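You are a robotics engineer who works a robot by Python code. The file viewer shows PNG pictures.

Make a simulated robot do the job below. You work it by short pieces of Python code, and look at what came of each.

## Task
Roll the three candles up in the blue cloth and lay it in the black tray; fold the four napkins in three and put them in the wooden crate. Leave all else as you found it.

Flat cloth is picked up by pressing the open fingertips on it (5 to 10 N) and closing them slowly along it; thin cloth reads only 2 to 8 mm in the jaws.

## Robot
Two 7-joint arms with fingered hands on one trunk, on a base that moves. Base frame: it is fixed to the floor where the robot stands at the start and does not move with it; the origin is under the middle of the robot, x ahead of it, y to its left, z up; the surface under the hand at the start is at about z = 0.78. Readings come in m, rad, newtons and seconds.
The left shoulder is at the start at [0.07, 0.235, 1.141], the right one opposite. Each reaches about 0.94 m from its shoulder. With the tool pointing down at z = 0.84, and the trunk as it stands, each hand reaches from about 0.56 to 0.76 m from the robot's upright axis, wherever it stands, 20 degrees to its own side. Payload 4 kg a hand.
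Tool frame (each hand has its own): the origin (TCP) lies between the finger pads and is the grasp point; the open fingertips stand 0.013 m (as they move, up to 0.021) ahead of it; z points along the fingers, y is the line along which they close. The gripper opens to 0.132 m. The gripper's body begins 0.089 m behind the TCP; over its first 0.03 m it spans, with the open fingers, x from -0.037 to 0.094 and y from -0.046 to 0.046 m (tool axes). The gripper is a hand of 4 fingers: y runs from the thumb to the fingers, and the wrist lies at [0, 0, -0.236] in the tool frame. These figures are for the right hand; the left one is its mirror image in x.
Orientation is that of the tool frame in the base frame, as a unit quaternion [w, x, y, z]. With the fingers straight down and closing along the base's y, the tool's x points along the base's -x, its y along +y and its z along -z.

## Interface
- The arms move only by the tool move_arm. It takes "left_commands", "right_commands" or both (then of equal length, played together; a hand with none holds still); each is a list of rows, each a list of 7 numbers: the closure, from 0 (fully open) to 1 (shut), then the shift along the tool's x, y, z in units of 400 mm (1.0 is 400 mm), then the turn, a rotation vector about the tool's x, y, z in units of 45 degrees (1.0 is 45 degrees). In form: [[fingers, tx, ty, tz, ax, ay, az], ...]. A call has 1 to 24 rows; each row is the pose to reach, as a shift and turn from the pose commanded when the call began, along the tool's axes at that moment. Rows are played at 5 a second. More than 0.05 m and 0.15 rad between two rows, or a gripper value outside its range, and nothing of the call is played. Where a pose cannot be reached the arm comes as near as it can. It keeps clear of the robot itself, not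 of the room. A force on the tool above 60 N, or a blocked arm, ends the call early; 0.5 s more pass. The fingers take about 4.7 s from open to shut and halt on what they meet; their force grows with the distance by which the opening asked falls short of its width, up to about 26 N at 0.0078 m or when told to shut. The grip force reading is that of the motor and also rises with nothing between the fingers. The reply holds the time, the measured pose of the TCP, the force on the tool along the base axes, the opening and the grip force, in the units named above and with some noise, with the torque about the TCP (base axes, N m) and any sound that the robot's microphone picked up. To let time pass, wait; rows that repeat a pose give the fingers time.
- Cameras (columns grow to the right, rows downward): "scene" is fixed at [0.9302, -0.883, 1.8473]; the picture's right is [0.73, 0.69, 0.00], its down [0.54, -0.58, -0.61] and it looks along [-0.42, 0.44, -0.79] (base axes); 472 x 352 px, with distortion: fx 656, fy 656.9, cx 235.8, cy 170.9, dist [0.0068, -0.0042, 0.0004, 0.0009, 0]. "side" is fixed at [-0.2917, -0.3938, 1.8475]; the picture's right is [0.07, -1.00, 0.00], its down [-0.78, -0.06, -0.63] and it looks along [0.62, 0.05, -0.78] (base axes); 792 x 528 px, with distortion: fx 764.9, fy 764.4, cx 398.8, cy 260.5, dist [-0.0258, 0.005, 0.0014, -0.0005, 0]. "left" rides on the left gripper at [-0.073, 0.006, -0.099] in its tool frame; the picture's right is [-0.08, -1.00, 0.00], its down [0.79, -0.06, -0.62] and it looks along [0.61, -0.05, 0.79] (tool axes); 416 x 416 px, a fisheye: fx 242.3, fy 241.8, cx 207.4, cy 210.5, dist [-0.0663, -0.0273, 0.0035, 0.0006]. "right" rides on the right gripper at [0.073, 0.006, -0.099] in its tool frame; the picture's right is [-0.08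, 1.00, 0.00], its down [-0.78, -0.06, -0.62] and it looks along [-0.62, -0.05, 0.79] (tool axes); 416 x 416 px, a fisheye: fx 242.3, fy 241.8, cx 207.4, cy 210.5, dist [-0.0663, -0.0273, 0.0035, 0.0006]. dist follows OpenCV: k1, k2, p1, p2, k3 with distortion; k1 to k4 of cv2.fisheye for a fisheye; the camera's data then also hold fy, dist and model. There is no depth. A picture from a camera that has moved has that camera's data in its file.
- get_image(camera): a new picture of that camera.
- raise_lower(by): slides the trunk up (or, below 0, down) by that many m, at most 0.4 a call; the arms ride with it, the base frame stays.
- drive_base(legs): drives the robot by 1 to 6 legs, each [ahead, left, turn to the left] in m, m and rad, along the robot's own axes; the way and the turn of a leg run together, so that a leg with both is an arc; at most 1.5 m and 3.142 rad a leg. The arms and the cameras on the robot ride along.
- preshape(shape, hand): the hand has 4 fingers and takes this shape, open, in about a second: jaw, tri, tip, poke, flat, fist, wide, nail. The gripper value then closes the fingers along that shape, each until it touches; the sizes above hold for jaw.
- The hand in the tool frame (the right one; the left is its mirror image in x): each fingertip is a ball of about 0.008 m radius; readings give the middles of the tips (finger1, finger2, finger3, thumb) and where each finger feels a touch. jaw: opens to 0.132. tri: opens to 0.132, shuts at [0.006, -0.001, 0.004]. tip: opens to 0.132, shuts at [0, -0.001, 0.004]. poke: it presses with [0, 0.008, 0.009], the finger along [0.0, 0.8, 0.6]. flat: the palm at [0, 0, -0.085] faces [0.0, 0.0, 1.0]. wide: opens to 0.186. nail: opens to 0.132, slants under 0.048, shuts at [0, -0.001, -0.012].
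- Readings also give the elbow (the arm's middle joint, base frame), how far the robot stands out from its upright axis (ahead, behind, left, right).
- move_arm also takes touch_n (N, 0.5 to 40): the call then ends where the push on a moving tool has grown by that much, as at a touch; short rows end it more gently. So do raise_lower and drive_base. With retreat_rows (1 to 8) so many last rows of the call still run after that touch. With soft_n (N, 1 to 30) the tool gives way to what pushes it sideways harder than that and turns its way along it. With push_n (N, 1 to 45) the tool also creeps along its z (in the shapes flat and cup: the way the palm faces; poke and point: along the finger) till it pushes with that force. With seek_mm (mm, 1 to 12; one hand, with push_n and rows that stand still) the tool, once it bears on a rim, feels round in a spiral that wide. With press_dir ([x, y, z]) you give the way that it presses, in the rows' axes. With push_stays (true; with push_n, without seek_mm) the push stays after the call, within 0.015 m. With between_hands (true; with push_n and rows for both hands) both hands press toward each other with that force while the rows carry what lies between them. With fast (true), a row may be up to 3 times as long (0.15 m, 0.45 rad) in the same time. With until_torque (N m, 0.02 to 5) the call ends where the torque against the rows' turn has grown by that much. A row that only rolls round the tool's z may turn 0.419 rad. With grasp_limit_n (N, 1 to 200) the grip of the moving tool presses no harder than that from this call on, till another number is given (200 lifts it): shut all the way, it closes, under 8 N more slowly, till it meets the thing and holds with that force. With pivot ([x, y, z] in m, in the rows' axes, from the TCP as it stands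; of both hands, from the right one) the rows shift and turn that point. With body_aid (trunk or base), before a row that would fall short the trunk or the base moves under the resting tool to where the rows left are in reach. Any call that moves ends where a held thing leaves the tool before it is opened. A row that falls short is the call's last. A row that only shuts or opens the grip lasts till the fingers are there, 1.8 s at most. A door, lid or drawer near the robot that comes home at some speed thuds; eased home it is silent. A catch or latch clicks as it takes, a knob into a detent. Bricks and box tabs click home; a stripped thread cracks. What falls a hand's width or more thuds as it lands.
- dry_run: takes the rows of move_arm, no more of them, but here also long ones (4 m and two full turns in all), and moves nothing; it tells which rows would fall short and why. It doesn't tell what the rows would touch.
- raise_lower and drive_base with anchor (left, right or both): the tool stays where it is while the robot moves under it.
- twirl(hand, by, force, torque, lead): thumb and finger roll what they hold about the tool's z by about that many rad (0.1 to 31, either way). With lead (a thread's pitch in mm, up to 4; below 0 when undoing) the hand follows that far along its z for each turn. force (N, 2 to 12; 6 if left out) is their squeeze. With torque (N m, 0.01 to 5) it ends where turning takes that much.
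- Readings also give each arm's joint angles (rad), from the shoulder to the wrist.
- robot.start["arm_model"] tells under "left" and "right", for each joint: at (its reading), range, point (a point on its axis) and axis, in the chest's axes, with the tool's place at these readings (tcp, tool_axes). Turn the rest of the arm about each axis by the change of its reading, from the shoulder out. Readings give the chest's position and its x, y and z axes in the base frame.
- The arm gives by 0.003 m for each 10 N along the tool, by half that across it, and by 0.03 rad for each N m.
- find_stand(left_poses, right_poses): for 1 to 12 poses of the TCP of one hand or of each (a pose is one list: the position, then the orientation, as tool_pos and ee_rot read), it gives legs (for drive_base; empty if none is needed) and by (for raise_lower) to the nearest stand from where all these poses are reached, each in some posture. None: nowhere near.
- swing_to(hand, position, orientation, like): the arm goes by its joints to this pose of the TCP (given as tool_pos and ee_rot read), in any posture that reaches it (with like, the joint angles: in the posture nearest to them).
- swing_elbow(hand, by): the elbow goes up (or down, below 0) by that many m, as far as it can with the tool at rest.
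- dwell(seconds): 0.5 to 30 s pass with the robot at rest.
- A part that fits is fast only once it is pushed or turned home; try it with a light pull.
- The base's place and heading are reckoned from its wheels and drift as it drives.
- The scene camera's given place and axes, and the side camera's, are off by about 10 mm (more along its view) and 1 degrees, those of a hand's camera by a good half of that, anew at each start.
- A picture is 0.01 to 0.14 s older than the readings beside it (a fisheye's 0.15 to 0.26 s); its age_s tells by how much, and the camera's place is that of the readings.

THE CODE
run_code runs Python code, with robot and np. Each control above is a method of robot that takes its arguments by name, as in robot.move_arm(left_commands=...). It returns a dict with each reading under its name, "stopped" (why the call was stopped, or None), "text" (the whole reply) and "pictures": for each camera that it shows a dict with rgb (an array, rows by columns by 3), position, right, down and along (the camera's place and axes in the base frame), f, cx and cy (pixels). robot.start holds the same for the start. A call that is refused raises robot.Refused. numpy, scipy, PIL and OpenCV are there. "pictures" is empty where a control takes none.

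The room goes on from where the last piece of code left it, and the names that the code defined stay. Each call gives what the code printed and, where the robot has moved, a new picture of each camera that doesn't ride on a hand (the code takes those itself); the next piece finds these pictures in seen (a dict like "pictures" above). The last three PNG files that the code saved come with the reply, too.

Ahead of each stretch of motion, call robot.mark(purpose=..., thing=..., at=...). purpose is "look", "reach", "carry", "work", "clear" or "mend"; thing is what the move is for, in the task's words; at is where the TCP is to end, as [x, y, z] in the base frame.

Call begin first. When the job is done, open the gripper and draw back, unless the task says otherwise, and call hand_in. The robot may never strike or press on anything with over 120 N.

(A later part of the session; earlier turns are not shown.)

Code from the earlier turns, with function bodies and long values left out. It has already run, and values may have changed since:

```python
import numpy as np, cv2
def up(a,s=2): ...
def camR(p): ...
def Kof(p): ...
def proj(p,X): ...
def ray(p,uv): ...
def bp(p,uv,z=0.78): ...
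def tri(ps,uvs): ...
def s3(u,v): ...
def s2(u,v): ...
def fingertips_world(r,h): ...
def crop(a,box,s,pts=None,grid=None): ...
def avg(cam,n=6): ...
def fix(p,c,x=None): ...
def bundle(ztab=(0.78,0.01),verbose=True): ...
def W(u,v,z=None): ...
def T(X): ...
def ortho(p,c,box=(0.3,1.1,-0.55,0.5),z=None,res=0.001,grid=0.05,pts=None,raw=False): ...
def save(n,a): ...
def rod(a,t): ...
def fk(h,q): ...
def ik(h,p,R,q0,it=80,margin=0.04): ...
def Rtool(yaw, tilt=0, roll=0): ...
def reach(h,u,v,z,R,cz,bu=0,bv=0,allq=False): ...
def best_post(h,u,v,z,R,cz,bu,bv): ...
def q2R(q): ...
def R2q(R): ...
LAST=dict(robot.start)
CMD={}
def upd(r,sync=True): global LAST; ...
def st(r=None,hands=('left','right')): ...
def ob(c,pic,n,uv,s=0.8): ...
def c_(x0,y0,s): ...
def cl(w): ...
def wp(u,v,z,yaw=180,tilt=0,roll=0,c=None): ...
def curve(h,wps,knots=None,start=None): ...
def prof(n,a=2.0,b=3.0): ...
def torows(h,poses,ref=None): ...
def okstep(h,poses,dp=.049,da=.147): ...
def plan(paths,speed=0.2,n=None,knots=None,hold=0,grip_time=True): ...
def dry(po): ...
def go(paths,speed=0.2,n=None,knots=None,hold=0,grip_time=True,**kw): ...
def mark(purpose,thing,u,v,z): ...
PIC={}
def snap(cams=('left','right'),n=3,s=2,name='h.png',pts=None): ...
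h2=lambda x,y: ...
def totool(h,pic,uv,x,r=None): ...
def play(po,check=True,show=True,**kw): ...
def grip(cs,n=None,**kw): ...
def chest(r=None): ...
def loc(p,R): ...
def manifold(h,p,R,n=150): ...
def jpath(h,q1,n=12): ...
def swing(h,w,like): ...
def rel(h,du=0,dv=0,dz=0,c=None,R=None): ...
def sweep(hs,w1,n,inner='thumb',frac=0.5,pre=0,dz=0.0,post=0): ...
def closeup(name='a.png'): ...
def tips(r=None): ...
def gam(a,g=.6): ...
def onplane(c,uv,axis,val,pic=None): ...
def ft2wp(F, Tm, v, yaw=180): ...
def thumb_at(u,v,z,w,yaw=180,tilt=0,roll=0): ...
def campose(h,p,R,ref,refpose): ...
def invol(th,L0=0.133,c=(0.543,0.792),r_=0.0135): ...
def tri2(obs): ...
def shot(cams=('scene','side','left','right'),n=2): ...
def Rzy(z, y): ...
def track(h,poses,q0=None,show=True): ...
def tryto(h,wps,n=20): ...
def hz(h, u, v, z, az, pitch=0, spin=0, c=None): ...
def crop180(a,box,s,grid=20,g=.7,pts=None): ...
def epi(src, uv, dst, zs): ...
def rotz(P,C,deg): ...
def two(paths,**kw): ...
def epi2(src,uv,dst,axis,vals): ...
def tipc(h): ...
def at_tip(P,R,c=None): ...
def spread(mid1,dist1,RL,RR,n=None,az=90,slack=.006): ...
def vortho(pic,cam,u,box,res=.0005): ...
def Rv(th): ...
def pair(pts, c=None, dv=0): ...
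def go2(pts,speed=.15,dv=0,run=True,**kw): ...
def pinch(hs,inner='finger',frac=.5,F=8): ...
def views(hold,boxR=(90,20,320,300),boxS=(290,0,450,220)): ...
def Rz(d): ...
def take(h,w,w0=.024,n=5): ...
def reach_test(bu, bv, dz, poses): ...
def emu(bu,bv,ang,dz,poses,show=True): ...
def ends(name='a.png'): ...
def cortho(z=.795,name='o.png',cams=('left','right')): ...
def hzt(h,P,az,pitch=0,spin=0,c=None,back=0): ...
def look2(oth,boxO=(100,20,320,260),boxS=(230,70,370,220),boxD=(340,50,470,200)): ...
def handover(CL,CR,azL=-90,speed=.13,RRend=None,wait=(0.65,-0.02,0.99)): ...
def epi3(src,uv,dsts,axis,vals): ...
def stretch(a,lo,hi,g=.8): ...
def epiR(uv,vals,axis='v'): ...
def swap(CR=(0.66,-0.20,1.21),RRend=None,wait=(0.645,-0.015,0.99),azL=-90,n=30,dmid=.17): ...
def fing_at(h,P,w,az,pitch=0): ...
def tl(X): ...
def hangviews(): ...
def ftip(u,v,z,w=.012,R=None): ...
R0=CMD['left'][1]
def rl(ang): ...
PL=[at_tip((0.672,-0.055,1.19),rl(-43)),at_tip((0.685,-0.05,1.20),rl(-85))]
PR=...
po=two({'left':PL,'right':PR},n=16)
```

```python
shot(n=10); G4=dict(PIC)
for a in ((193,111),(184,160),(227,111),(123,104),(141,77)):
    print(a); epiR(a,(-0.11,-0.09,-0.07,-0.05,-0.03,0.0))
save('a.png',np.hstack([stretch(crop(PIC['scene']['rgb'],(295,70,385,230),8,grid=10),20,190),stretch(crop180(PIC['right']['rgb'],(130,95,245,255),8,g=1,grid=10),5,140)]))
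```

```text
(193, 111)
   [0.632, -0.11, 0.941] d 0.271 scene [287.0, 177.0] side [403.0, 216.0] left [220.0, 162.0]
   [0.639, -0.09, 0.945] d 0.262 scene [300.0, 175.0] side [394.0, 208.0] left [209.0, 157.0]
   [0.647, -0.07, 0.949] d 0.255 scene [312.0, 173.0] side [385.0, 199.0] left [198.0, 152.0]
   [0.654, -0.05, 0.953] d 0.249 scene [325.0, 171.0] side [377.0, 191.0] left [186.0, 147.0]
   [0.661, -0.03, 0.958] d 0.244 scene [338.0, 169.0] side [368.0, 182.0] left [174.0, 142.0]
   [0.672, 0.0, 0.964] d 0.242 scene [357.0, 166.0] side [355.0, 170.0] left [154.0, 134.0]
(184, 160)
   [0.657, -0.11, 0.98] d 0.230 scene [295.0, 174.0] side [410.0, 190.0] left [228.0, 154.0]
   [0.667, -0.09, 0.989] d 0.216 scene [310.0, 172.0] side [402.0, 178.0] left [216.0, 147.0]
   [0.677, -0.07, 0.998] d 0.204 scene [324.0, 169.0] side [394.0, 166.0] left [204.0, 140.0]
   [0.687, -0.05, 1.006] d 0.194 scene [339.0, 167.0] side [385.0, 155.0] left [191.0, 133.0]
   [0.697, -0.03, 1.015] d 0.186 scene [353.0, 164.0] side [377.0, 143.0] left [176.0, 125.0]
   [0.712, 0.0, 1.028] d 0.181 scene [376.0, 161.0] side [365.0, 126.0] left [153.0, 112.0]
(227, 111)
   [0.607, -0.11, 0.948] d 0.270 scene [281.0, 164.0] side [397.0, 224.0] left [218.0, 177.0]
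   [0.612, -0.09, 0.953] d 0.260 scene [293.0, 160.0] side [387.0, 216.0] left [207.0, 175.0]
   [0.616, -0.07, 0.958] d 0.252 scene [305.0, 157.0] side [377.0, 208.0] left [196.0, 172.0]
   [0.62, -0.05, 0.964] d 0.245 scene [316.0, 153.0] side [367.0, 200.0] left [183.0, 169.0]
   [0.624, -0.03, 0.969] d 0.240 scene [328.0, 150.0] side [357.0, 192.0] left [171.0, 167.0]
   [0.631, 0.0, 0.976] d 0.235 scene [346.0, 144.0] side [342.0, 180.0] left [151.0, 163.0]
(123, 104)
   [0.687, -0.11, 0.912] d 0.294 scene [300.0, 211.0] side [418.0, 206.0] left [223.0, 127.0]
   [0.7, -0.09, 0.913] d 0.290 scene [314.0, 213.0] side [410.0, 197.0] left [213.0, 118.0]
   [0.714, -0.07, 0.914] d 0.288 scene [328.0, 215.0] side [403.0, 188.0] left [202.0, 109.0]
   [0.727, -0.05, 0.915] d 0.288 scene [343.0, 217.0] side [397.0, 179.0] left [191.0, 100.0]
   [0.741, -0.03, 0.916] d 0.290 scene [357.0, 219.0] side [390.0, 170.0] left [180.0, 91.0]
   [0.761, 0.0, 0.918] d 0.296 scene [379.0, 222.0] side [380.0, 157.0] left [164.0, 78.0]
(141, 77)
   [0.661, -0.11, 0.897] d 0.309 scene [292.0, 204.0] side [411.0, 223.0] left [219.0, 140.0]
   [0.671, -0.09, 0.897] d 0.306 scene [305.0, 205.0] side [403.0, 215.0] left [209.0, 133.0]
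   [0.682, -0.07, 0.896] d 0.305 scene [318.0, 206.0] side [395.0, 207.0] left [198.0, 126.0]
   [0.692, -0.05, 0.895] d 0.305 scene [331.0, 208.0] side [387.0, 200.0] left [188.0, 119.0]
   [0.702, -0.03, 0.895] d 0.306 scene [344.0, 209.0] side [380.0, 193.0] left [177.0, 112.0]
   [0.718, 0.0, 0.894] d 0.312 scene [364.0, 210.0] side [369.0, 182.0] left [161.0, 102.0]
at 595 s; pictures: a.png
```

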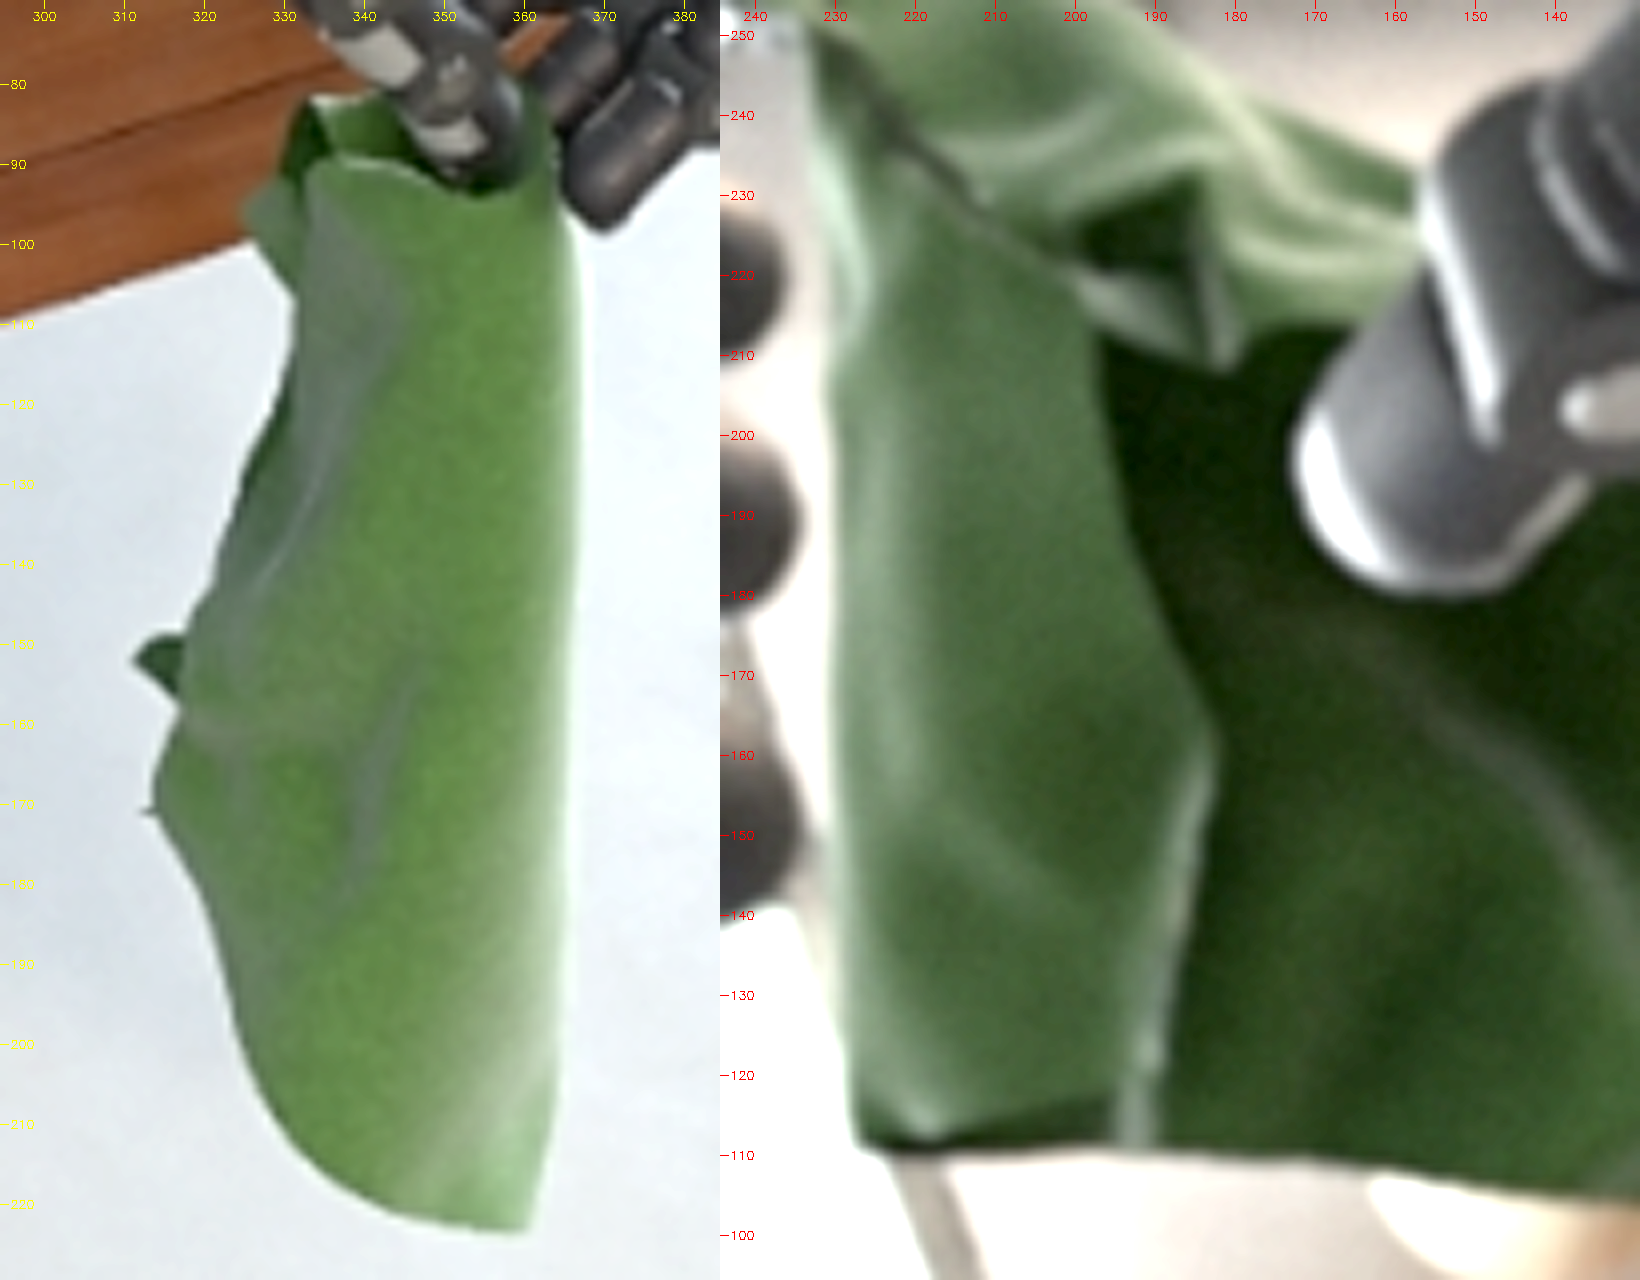

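```python
print(tri2([(PIC['side'],'side',(404.5,146)),(PIC['scene'],'scene',(312,171))]))
print(tri2([(PIC['side'],'side',(404.5,146)),(PIC['scene'],'scene',(311,152))]))
print(tri2([(PIC['side'],'side',(435,128)),(PIC['scene'],'scene',(360,223))]))
for s in ((312,171),(311,152)):
    for z in (0.94,0.96,0.98,1.0,1.02,1.04,1.06):
        X=onplane('scene',np.array([[s[0]-1,s[1]+5]],float),'z',z)[0]
        print(s,X.round(3),'d %.3f'%np.linalg.norm(X-tipc('left')),proj(fix(PIC['right'],'right'),np.array([W(*X)]))[0].round(0))
shot(('right',),n=16)
save('a.png',np.hstack([crop180(PIC['right']['rgb'],(80,50,260,300),4,g=.6,grid=10),stretch(crop180(PIC['right']['rgb'],(165,90,235,173),12,g=1,grid=10),10,150)[:1000].copy().repeat(1,0)[:996].tolist()+[[[0,0,0]]*840]*4]).astype(np.uint8))
```

```text
(array([ 0.6861, -0.092 ,  1.0366]), [0.0079, 0.0079])
(array([ 0.6681, -0.094 ,  1.0576]), [0.0006, 0.0006])
(array([ 0.788 , -0.0801,  1.0064]), [0.0134, 0.0134])
(312, 171) [ 0.636 -0.064  0.94 ] d 0.265 [201.  98.]
(312, 171) [ 0.649 -0.073  0.96 ] d 0.244 [194. 122.]
(312, 171) [ 0.661 -0.082  0.98 ] d 0.224 [188. 147.]
(312, 171) [ 0.674 -0.091  1.   ] d 0.204 [182. 171.]
(312, 171) [ 0.686 -0.099  1.02 ] d 0.187 [177. 195.]
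(312, 171) [ 0.698 -0.108  1.04 ] d 0.171 [172. 216.]
(312, 171) [ 0.711 -0.117  1.06 ] d 0.157 [168. 236.]
(311, 152) [ 0.599 -0.047  0.94 ] d 0.274 [240.  84.]
(311, 152) [ 0.612 -0.056  0.96 ] d 0.251 [233. 107.]
(311, 152) [ 0.625 -0.065  0.98 ] d 0.229 [226. 131.]
(311, 152) [ 0.638 -0.074  1.   ] d 0.207 [218. 156.]
(311, 152) [ 0.652 -0.083  1.02 ] d 0.186 [211. 179.]
(311, 152) [ 0.665 -0.093  1.04 ] d 0.167 [204. 202.]
(311, 152) [ 0.678 -0.102  1.06 ] d 0.149 [198. 223.]
at 595 s; pictures: a.png
```

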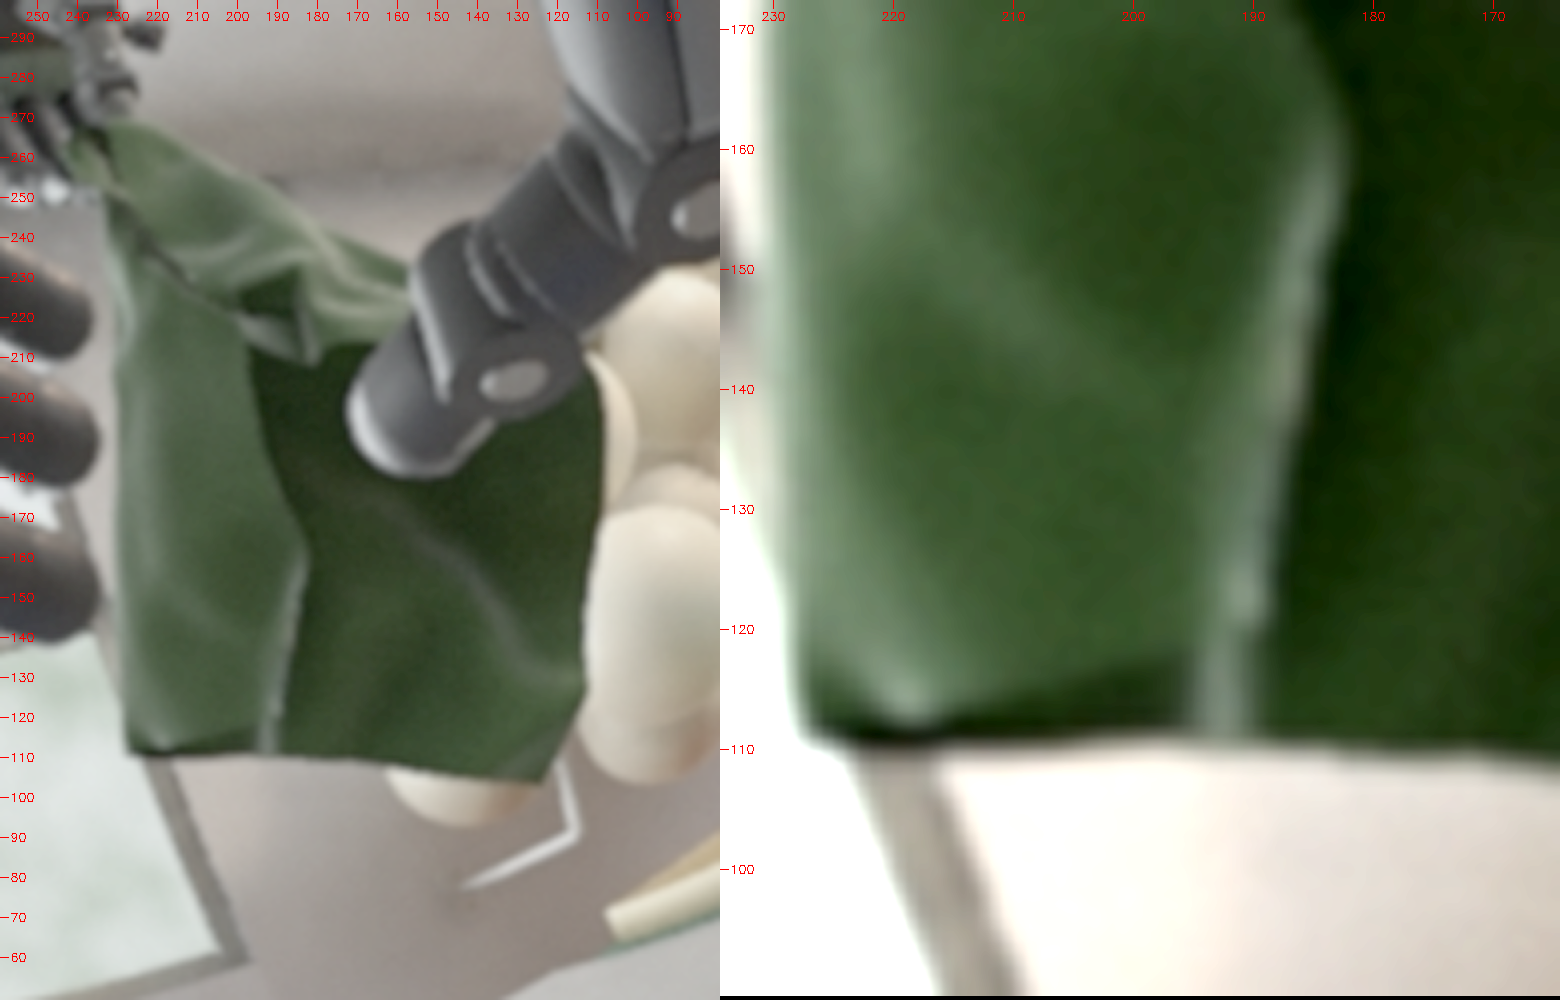

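```python
G=(0.662,-0.057,0.9725)
po=two({'right':[hzt('right',G,80,0,26,cl(.034),back=.06),hzt('right',G,80,0,30,cl(.030),back=.022)]},speed=.09)
mark('reach','green napkin corner',*G)
r=play(po,grasp_limit_n=7)
shot(n=1); shot(n=1); shot(n=4)
pts=proj(fix(PIC['right'],'right'),np.array([W(*G),W(0.650,-0.073,0.960),W(0.676,-0.065,0.992),W(0.655,-0.04,0.961)]))
save('a.png',np.hstack([crop180(PIC['right']['rgb'],(120,100,290,260),6,g=.6,grid=10,pts=pts),gam(crop(PIC['scene']['rgb'],(240,90,380,250),6,grid=10),.8)]))
```

```text
rows 8 True
right err 0.0003 margin 0.74 q [ 0.76  0.55 -1.49  1.61 -0.02  0.46 -0.26] elb [ 0.43 -0.6   1.1 ]
rows 8
t 596.7 stopped None {}
  right T [0.6552, -0.0844, 0.9703] y [-0.85, 0.15, 0.5] z [0.17, 0.98, -0.01] F [-1.3, 0.5, 1.3] w 0.0295 gf 0.0 elb [0.43, -0.6, 1.1] q [0.77, 0.55, -1.51, 1.63, -0.01, 0.44, -0.26]
at 597 s; pictures: scene, side, a.png
```

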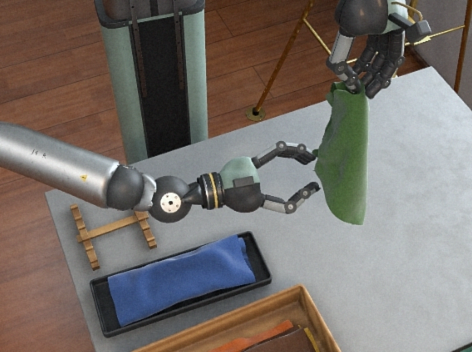

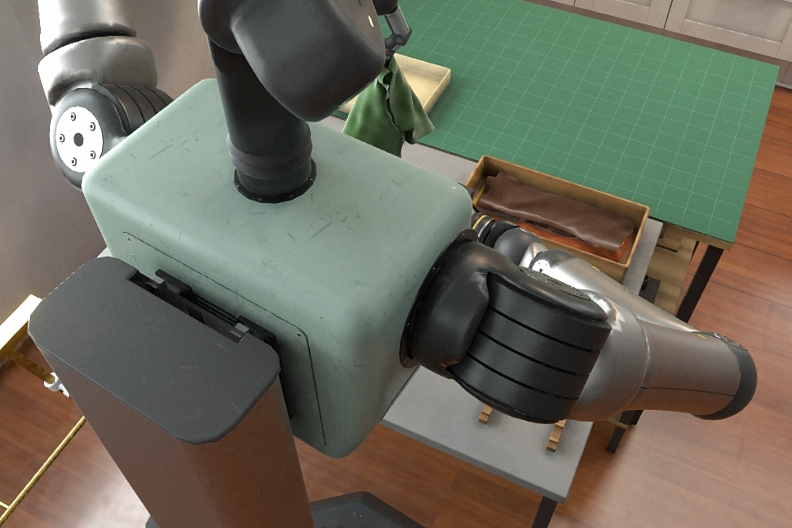

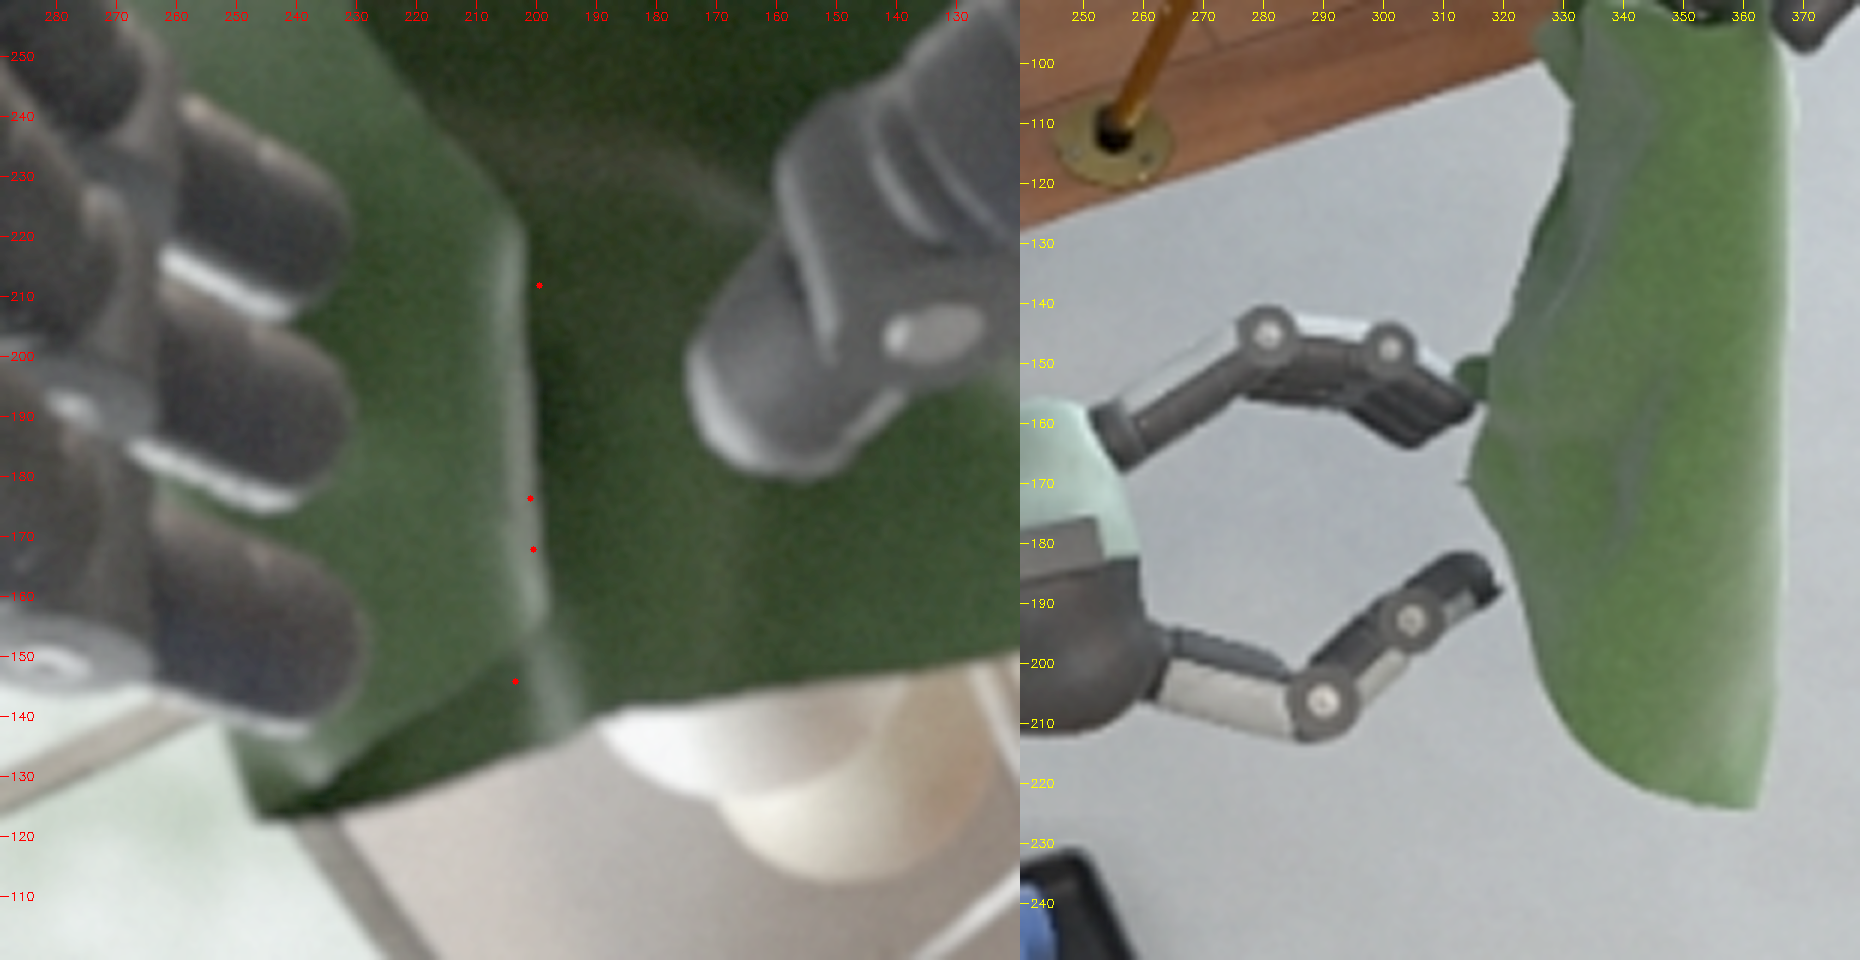

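```python
print('H1',tri2([(G4['right'],'right',(183.5,161)),(PIC['right'],'right',(203,223))]))
print('H2',tri2([(G4['right'],'right',(195,118)),(PIC['right'],'right',(204,151))]))
print('H3',tri2([(G4['right'],'right',(218,112)),(PIC['right'],'right',(237,128.5))]))
print('B',tri2([(G4['right'],'right',(191,121)),(PIC['right'],'right',(202,173))]))
print('B',tri2([(G4['right'],'right',(190.5,120)),(PIC['right'],'right',(200,157))]))
print(proj(fix(PIC['scene'],'scene'),np.array(list(fingertips_world(LAST,'right').values()) if isinstance(fingertips_world(LAST,'right'),dict) else fingertips_world(LAST,'right'))).round(1))
```

```text
H1 (array([ 0.6789, -0.0673,  0.9999]), [0.0003, 0.0003])
H2 (array([ 0.659 , -0.037 ,  0.9652]), [0.0006, 0.0006])
H3 (array([ 0.6386, -0.0077,  0.9727]), [0.0014, 0.0014])
B (array([ 0.6428, -0.0915,  0.9538]), [0.0016, 0.0016])
B (array([ 0.6613, -0.0442,  0.9645]), [0.0013, 0.0013])
[[304.5 165. ]
 [307.2 162.3]
 [311.5 161.2]
 [312.7 192.4]]
at 597 s; pictures: none, as the robot has not moved
```

```python
G=(0.665,-0.056,0.976)
r=take('right',hzt('right',G,80,0,30))
shot(n=1); shot(n=1); shot(n=4)
save('a.png',np.hstack([crop180(PIC['right']['rgb'],(120,120,290,280),6,g=.6,grid=10),gam(crop(PIC['scene']['rgb'],(240,90,380,250),6,grid=10),.8)]))
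```

```text
rows 10
t 600.0 stopped None {}
  right T [0.6625, -0.062, 0.9738] y [-0.85, 0.15, 0.5] z [0.17, 0.98, -0.01] F [-1.1, 0.3, 1.0] w 0.0077 gf 6.6 elb [0.44, -0.58, 1.1] q [0.78, 0.5, -1.5, 1.6, -0.02, 0.42, -0.25]
at 601 s; pictures: scene, side, a.png
```

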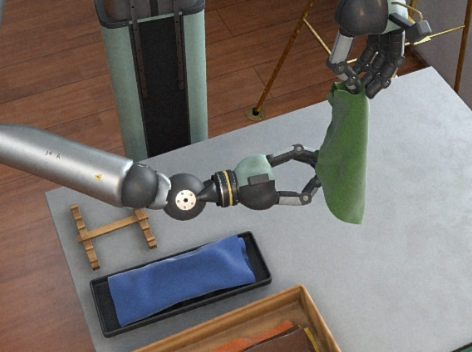

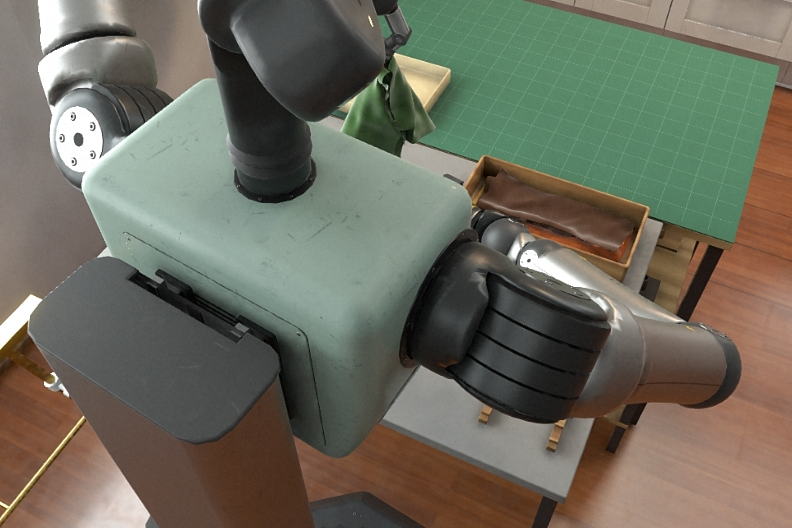

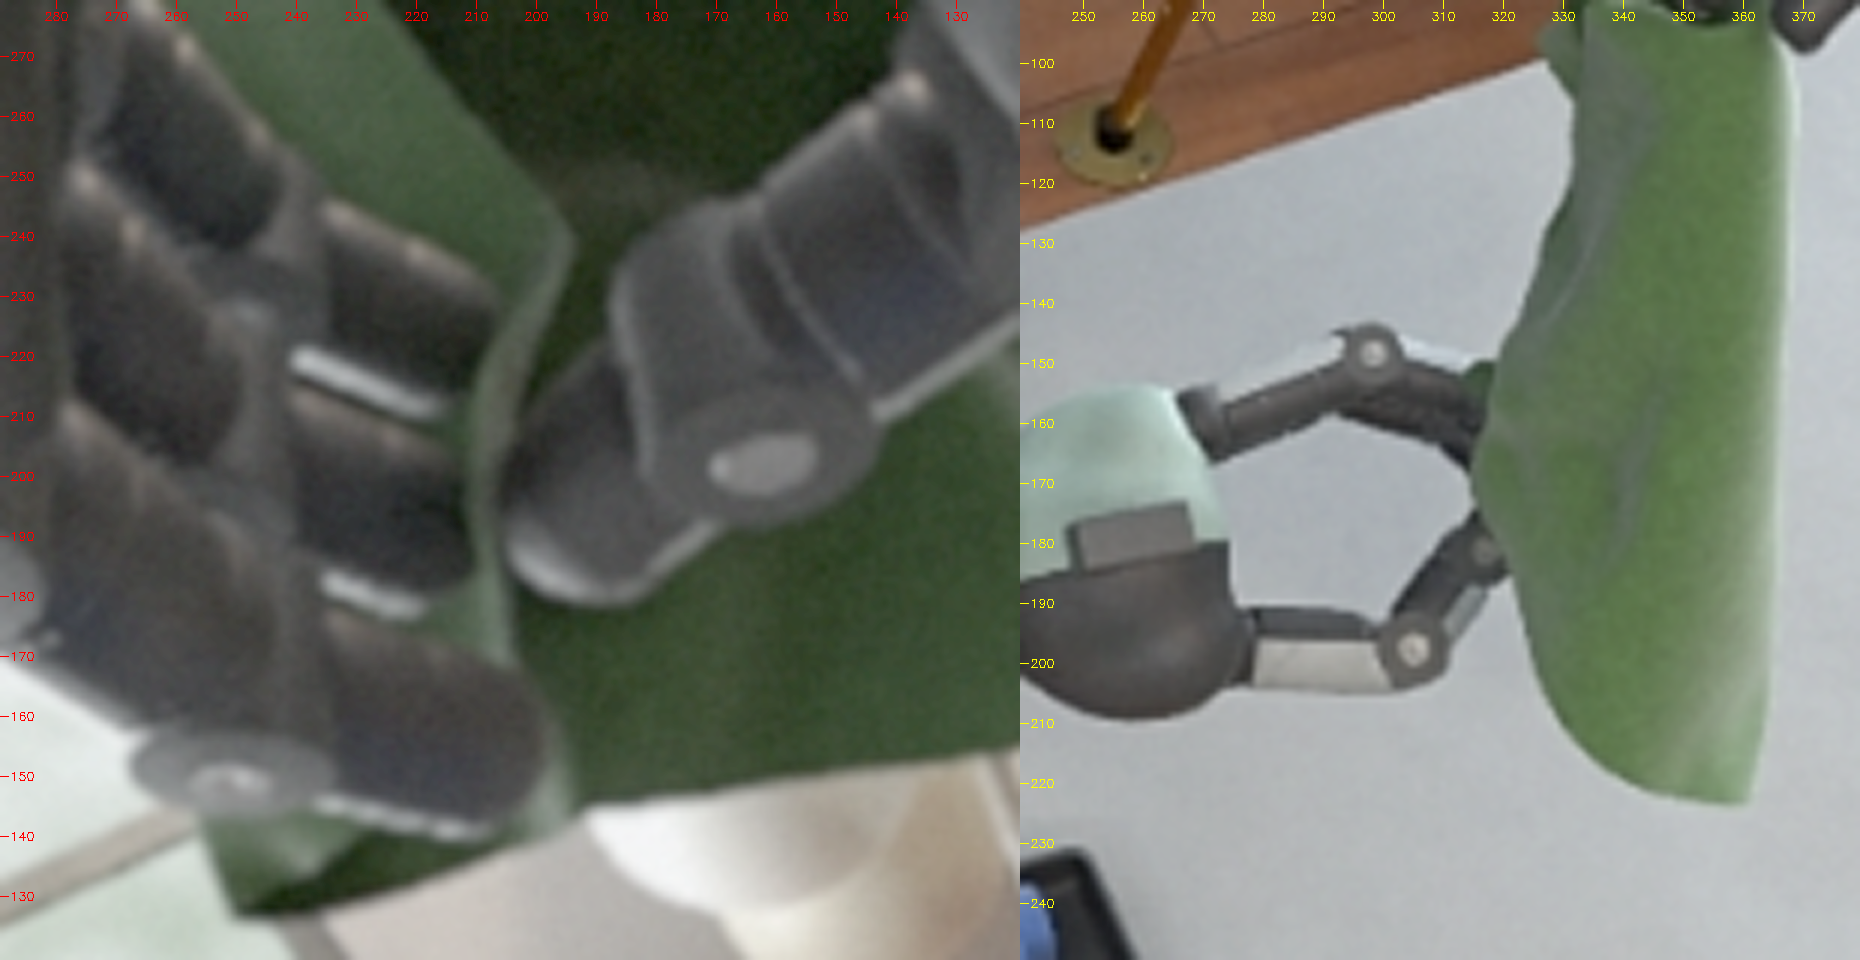

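```python
po=swap(RRend=Rv(18)@Rtool(180))
```

```text
30 True
left err 0.0003 margin 0.29 q [ 1.34  1.3  -2.16  1.76  0.17  0.95 -0.63] elb [0.43 0.36 1.28]
right err 0.0001 margin 0.04 q [ 2.19  0.18 -1.64  1.89 -1.43  0.28  0.05] elb [ 0.51 -0.48  1.53]
dist [(0.225, 1.0), (0.217, 1.0), (0.21, 1.0), (0.205, 1.0), (0.201, 1.0), (0.197, 1.0), (0.19, 1.0), (0.182, 1.0), (0.177, 1.0), (0.176, 1.0), (0.178, 1.0), (0.18, 0.98), (0.182, 0.94), (0.185, 0.91), (0.188, 0.87), (0.193, 0.83), (0.199, 0.81), (0.209, 0.79), (0.222, 0.78), (0.236, 0.77), (0.249, 0.75), (0.261, 0.74), (0.269, 0.73), (0.276, 0.73), (0.281, 0.73), (0.285, 0.73), (0.289, 0.73), (0.291, 0.73), (0.293, 0.73), (0.294, 0.73)]
at 601 s; pictures: scene, side
```

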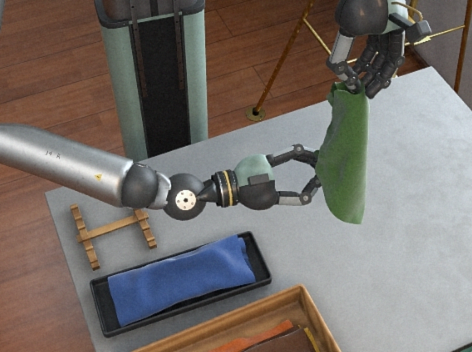

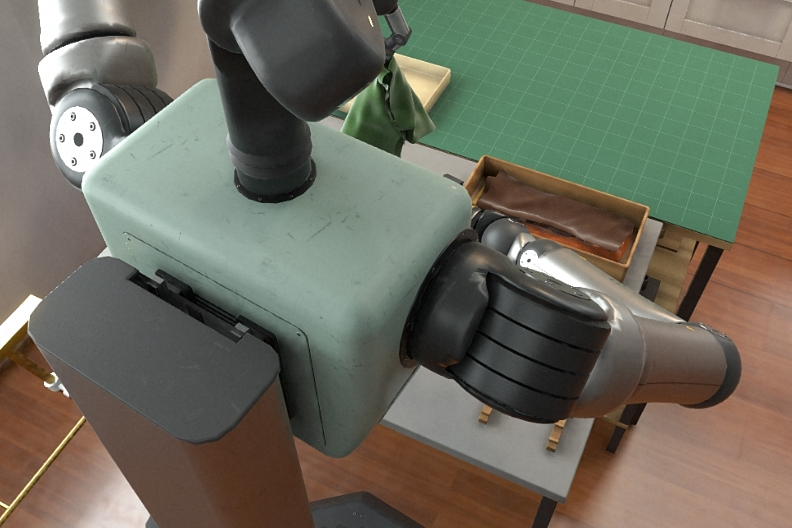

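```python
mark('carry','green napkin',0.66,-0.20,1.215)
r=play(po,grasp_limit_n=7)
HOLD='right'
look2('left',boxS=(170,70,330,240),boxD=(400,50,540,200))
```

```text
rows 30
t 608.5 stopped None {}
  left T [0.6446, -0.0104, 0.9882] y [-1.0, 0.0, 0.0] z [-0.0, -0.98, -0.18] F [0.3, 1.4, -2.4] w 0.0341 gf 0.1 elb [0.42, 0.36, 1.28] q [1.28, 1.31, -2.09, 1.76, 0.13, 0.95, -0.65]
  right T [0.6585, -0.1995, 1.2135] y [-0.95, -0.01, -0.31] z [0.31, -0.01, -0.95] F [0.7, -0.2, 0.6] w 0.0003 gf 7.1 elb [0.48, -0.47, 1.57] q [2.36, 0.15, -1.81, 1.92, -1.23, 0.38, 0.11]
at 609 s; pictures: scene, side, a.png, b.png
```

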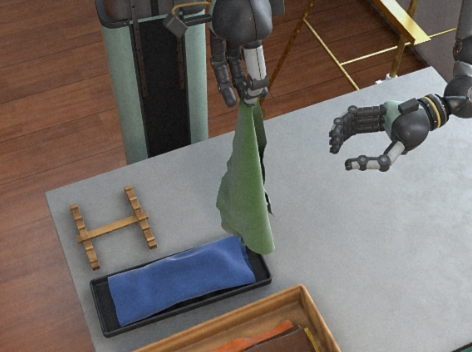

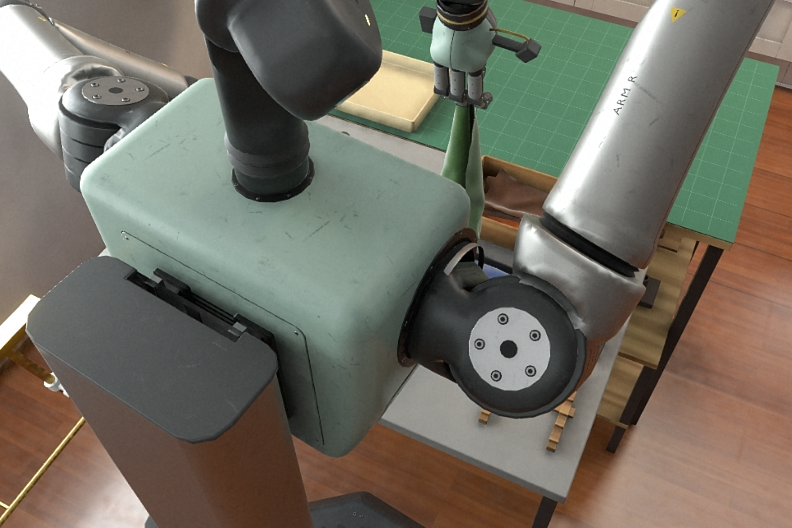

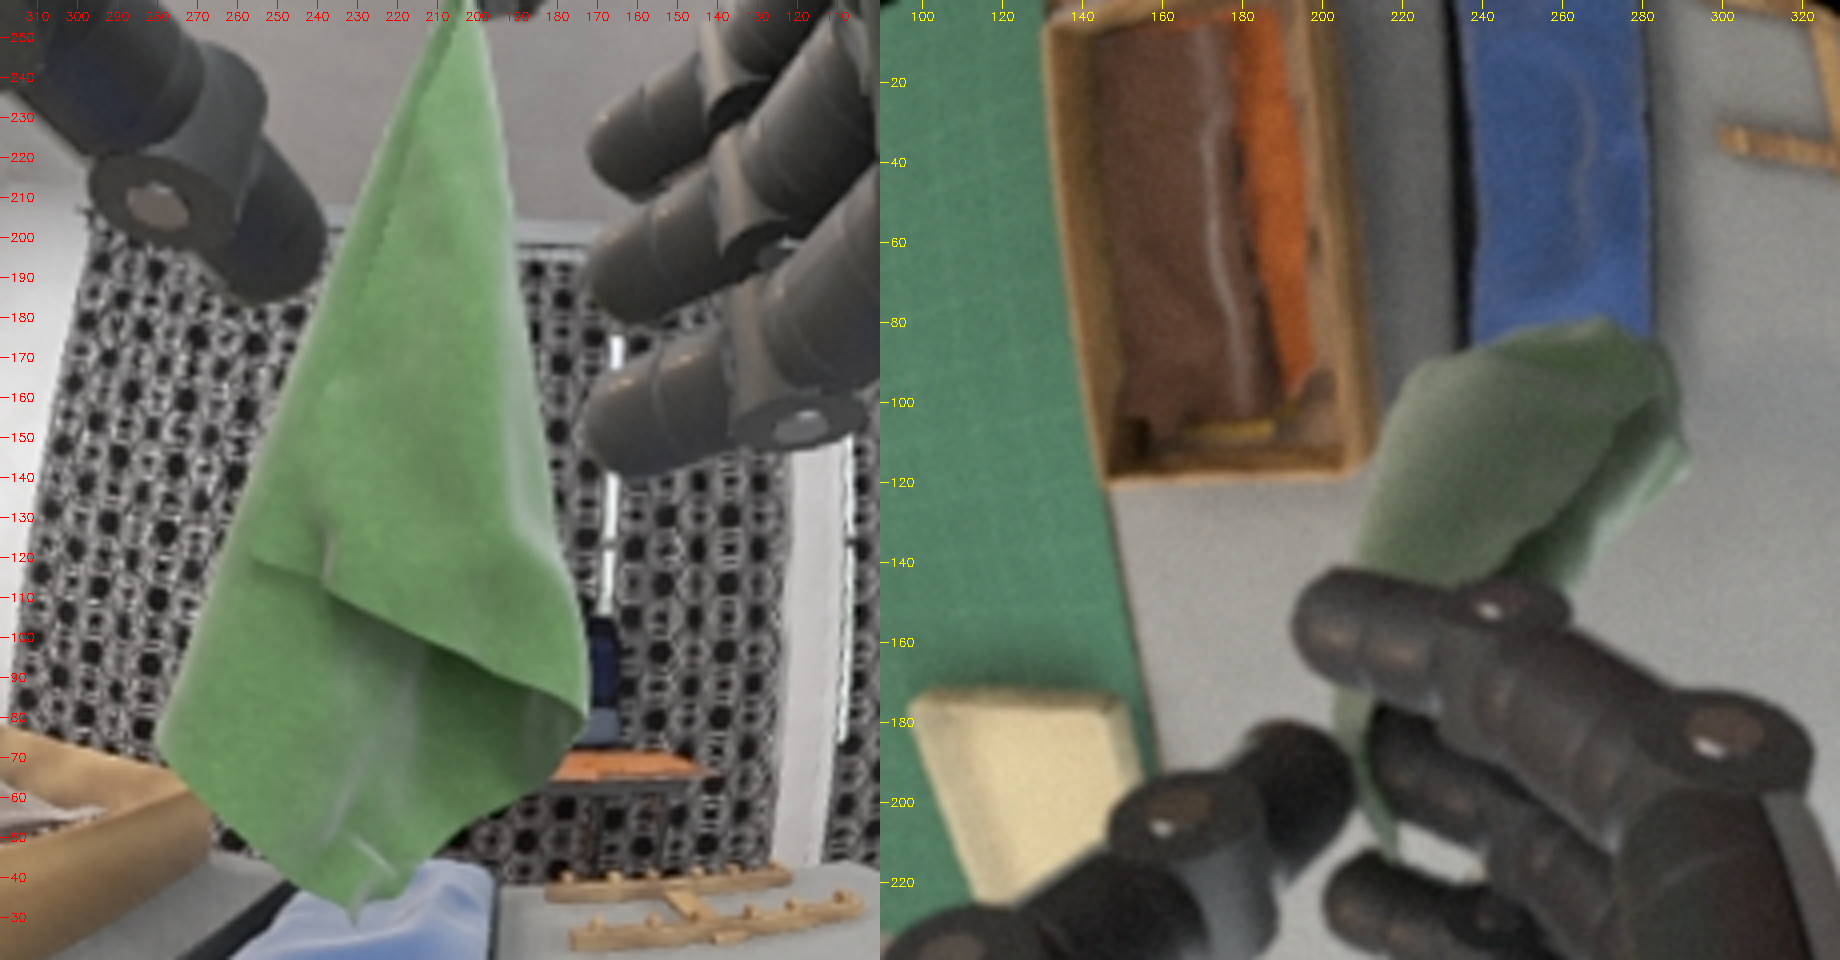

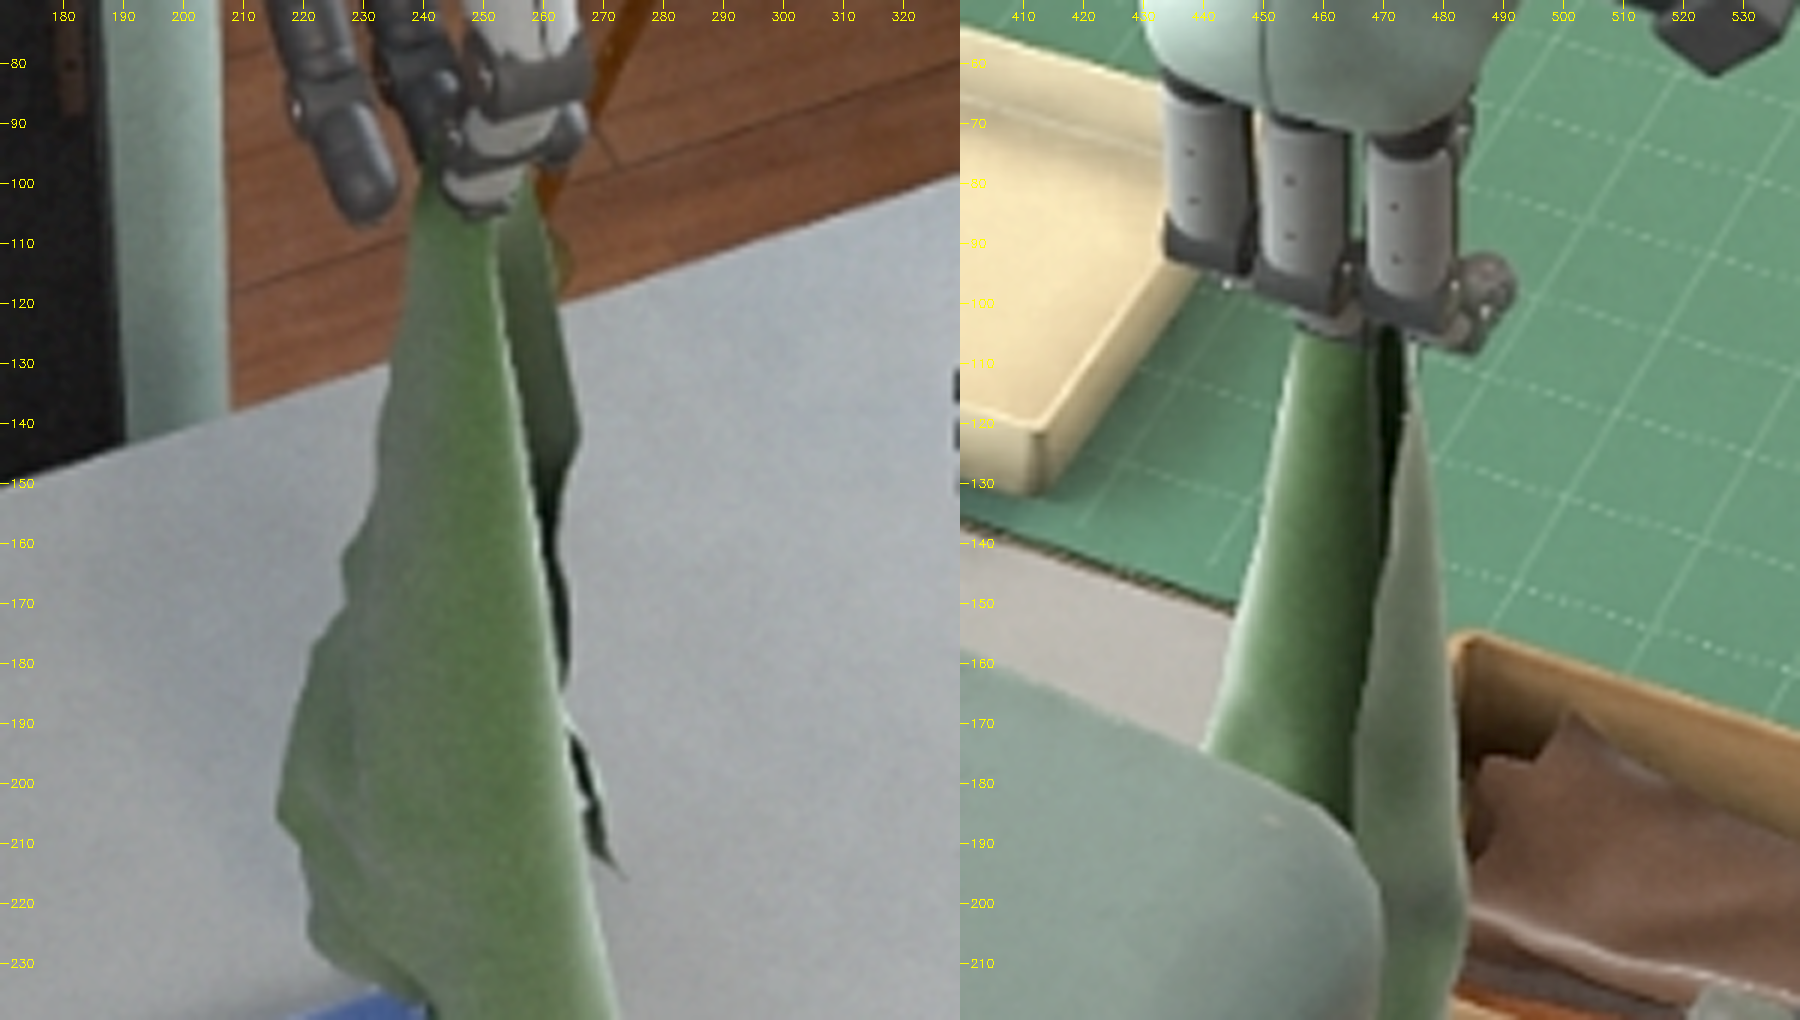

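```python
shot(n=10); G5=dict(PIC)
save('a.png',np.hstack([stretch(crop180(PIC['left']['rgb'],(165,20,290,200),7,g=1,grid=10),60,200,1),stretch(crop(PIC['scene']['rgb'],(205,90,295,270),7,grid=10),20,190)]))
print('A',tri2([(PIC['left'],'left',(257,120)),(PIC['scene'],'scene',(274,216))]))
for a in ((257,120),(238,111),(205,97),(174,81),(280,72),(258,130),(230,28)):
    print(a); epi2('left',a,('scene','right'),'v',(-0.16,-0.18,-0.20,-0.22))
```

```text
A (array([ 0.6985, -0.1643,  0.9584]), [0.0018, 0.0018])
(257, 120)
   [0.699, -0.16, 0.957] d 0.264 {'scene': [277.0, 217.0], 'right': [233.0, 125.0]}
   [0.704, -0.18, 0.959] d 0.260 {'scene': [267.0, 222.0], 'right': [229.0, 113.0]}
   [0.708, -0.2, 0.961] d 0.259 {'scene': [257.0, 228.0], 'right': [225.0, 102.0]}
   [0.713, -0.22, 0.963] d 0.259 {'scene': [247.0, 234.0], 'right': [221.0, 90.0]}
(238, 111)
   [0.677, -0.16, 0.95] d 0.269 {'scene': [271.0, 209.0], 'right': [248.0, 124.0]}
   [0.68, -0.18, 0.951] d 0.265 {'scene': [261.0, 214.0], 'right': [246.0, 113.0]}
   [0.682, -0.2, 0.952] d 0.264 {'scene': [250.0, 218.0], 'right': [243.0, 101.0]}
   [0.685, -0.22, 0.953] d 0.263 {'scene': [239.0, 223.0], 'right': [241.0, 89.0]}
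(205, 97)
   [0.64, -0.16, 0.937] d 0.281 {'scene': [261.0, 196.0], 'right': [272.0, 124.0]}
   [0.64, -0.18, 0.938] d 0.279 {'scene': [250.0, 200.0], 'right': [272.0, 112.0]}
   [0.64, -0.2, 0.938] d 0.278 {'scene': [239.0, 203.0], 'right': [272.0, 101.0]}
   [0.639, -0.22, 0.938] d 0.278 {'scene': [228.0, 207.0], 'right': [271.0, 89.0]}
(174, 81)
   [0.605, -0.16, 0.92] d 0.302 {'scene': [252.0, 186.0], 'right': [293.0, 123.0]}
   [0.602, -0.18, 0.919] d 0.302 {'scene': [241.0, 189.0], 'right': [295.0, 112.0]}
   [0.599, -0.2, 0.918] d 0.303 {'scene': [230.0, 192.0], 'right': [296.0, 101.0]}
   [0.597, -0.22, 0.917] d 0.305 {'scene': [219.0, 195.0], 'right': [298.0, 90.0]}
(280, 72)
   [0.72, -0.16, 0.894] d 0.329 {'scene': [280.0, 247.0], 'right': [229.0, 115.0]}
   [0.726, -0.18, 0.891] d 0.331 {'scene': [271.0, 255.0], 'right': [226.0, 104.0]}
   [0.732, -0.2, 0.889] d 0.334 {'scene': [261.0, 263.0], 'right': [222.0, 94.0]}
   [0.738, -0.22, 0.886] d 0.339 {'scene': [251.0, 271.0], 'right': [218.0, 84.0]}
(258, 130)
   [0.702, -0.16, 0.969] d 0.253 {'scene': [278.0, 214.0], 'right': [230.0, 127.0]}
   [0.706, -0.18, 0.971] d 0.249 {'scene': [268.0, 220.0], 'right': [226.0, 115.0]}
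   [0.711, -0.2, 0.974] d 0.246 {'scene': [258.0, 225.0], 'right': [221.0, 103.0]}
   [0.716, -0.22, 0.977] d 0.246 {'scene': [248.0, 231.0], 'right': [217.0, 91.0]}
(230, 28)
   [0.66, -0.16, 0.847] d 0.370 {'scene': [263.0, 234.0], 'right': [264.0, 111.0]}
   [0.661, -0.18, 0.84] d 0.375 {'scene': [253.0, 240.0], 'right': [264.0, 101.0]}
   [0.663, -0.2, 0.834] d 0.381 {'scene': [243.0, 246.0], 'right': [263.0, 91.0]}
   [0.664, -0.22, 0.827] d 0.388 {'scene': [233.0, 252.0], 'right': [262.0, 81.0]}
at 609 s; pictures: a.png
```

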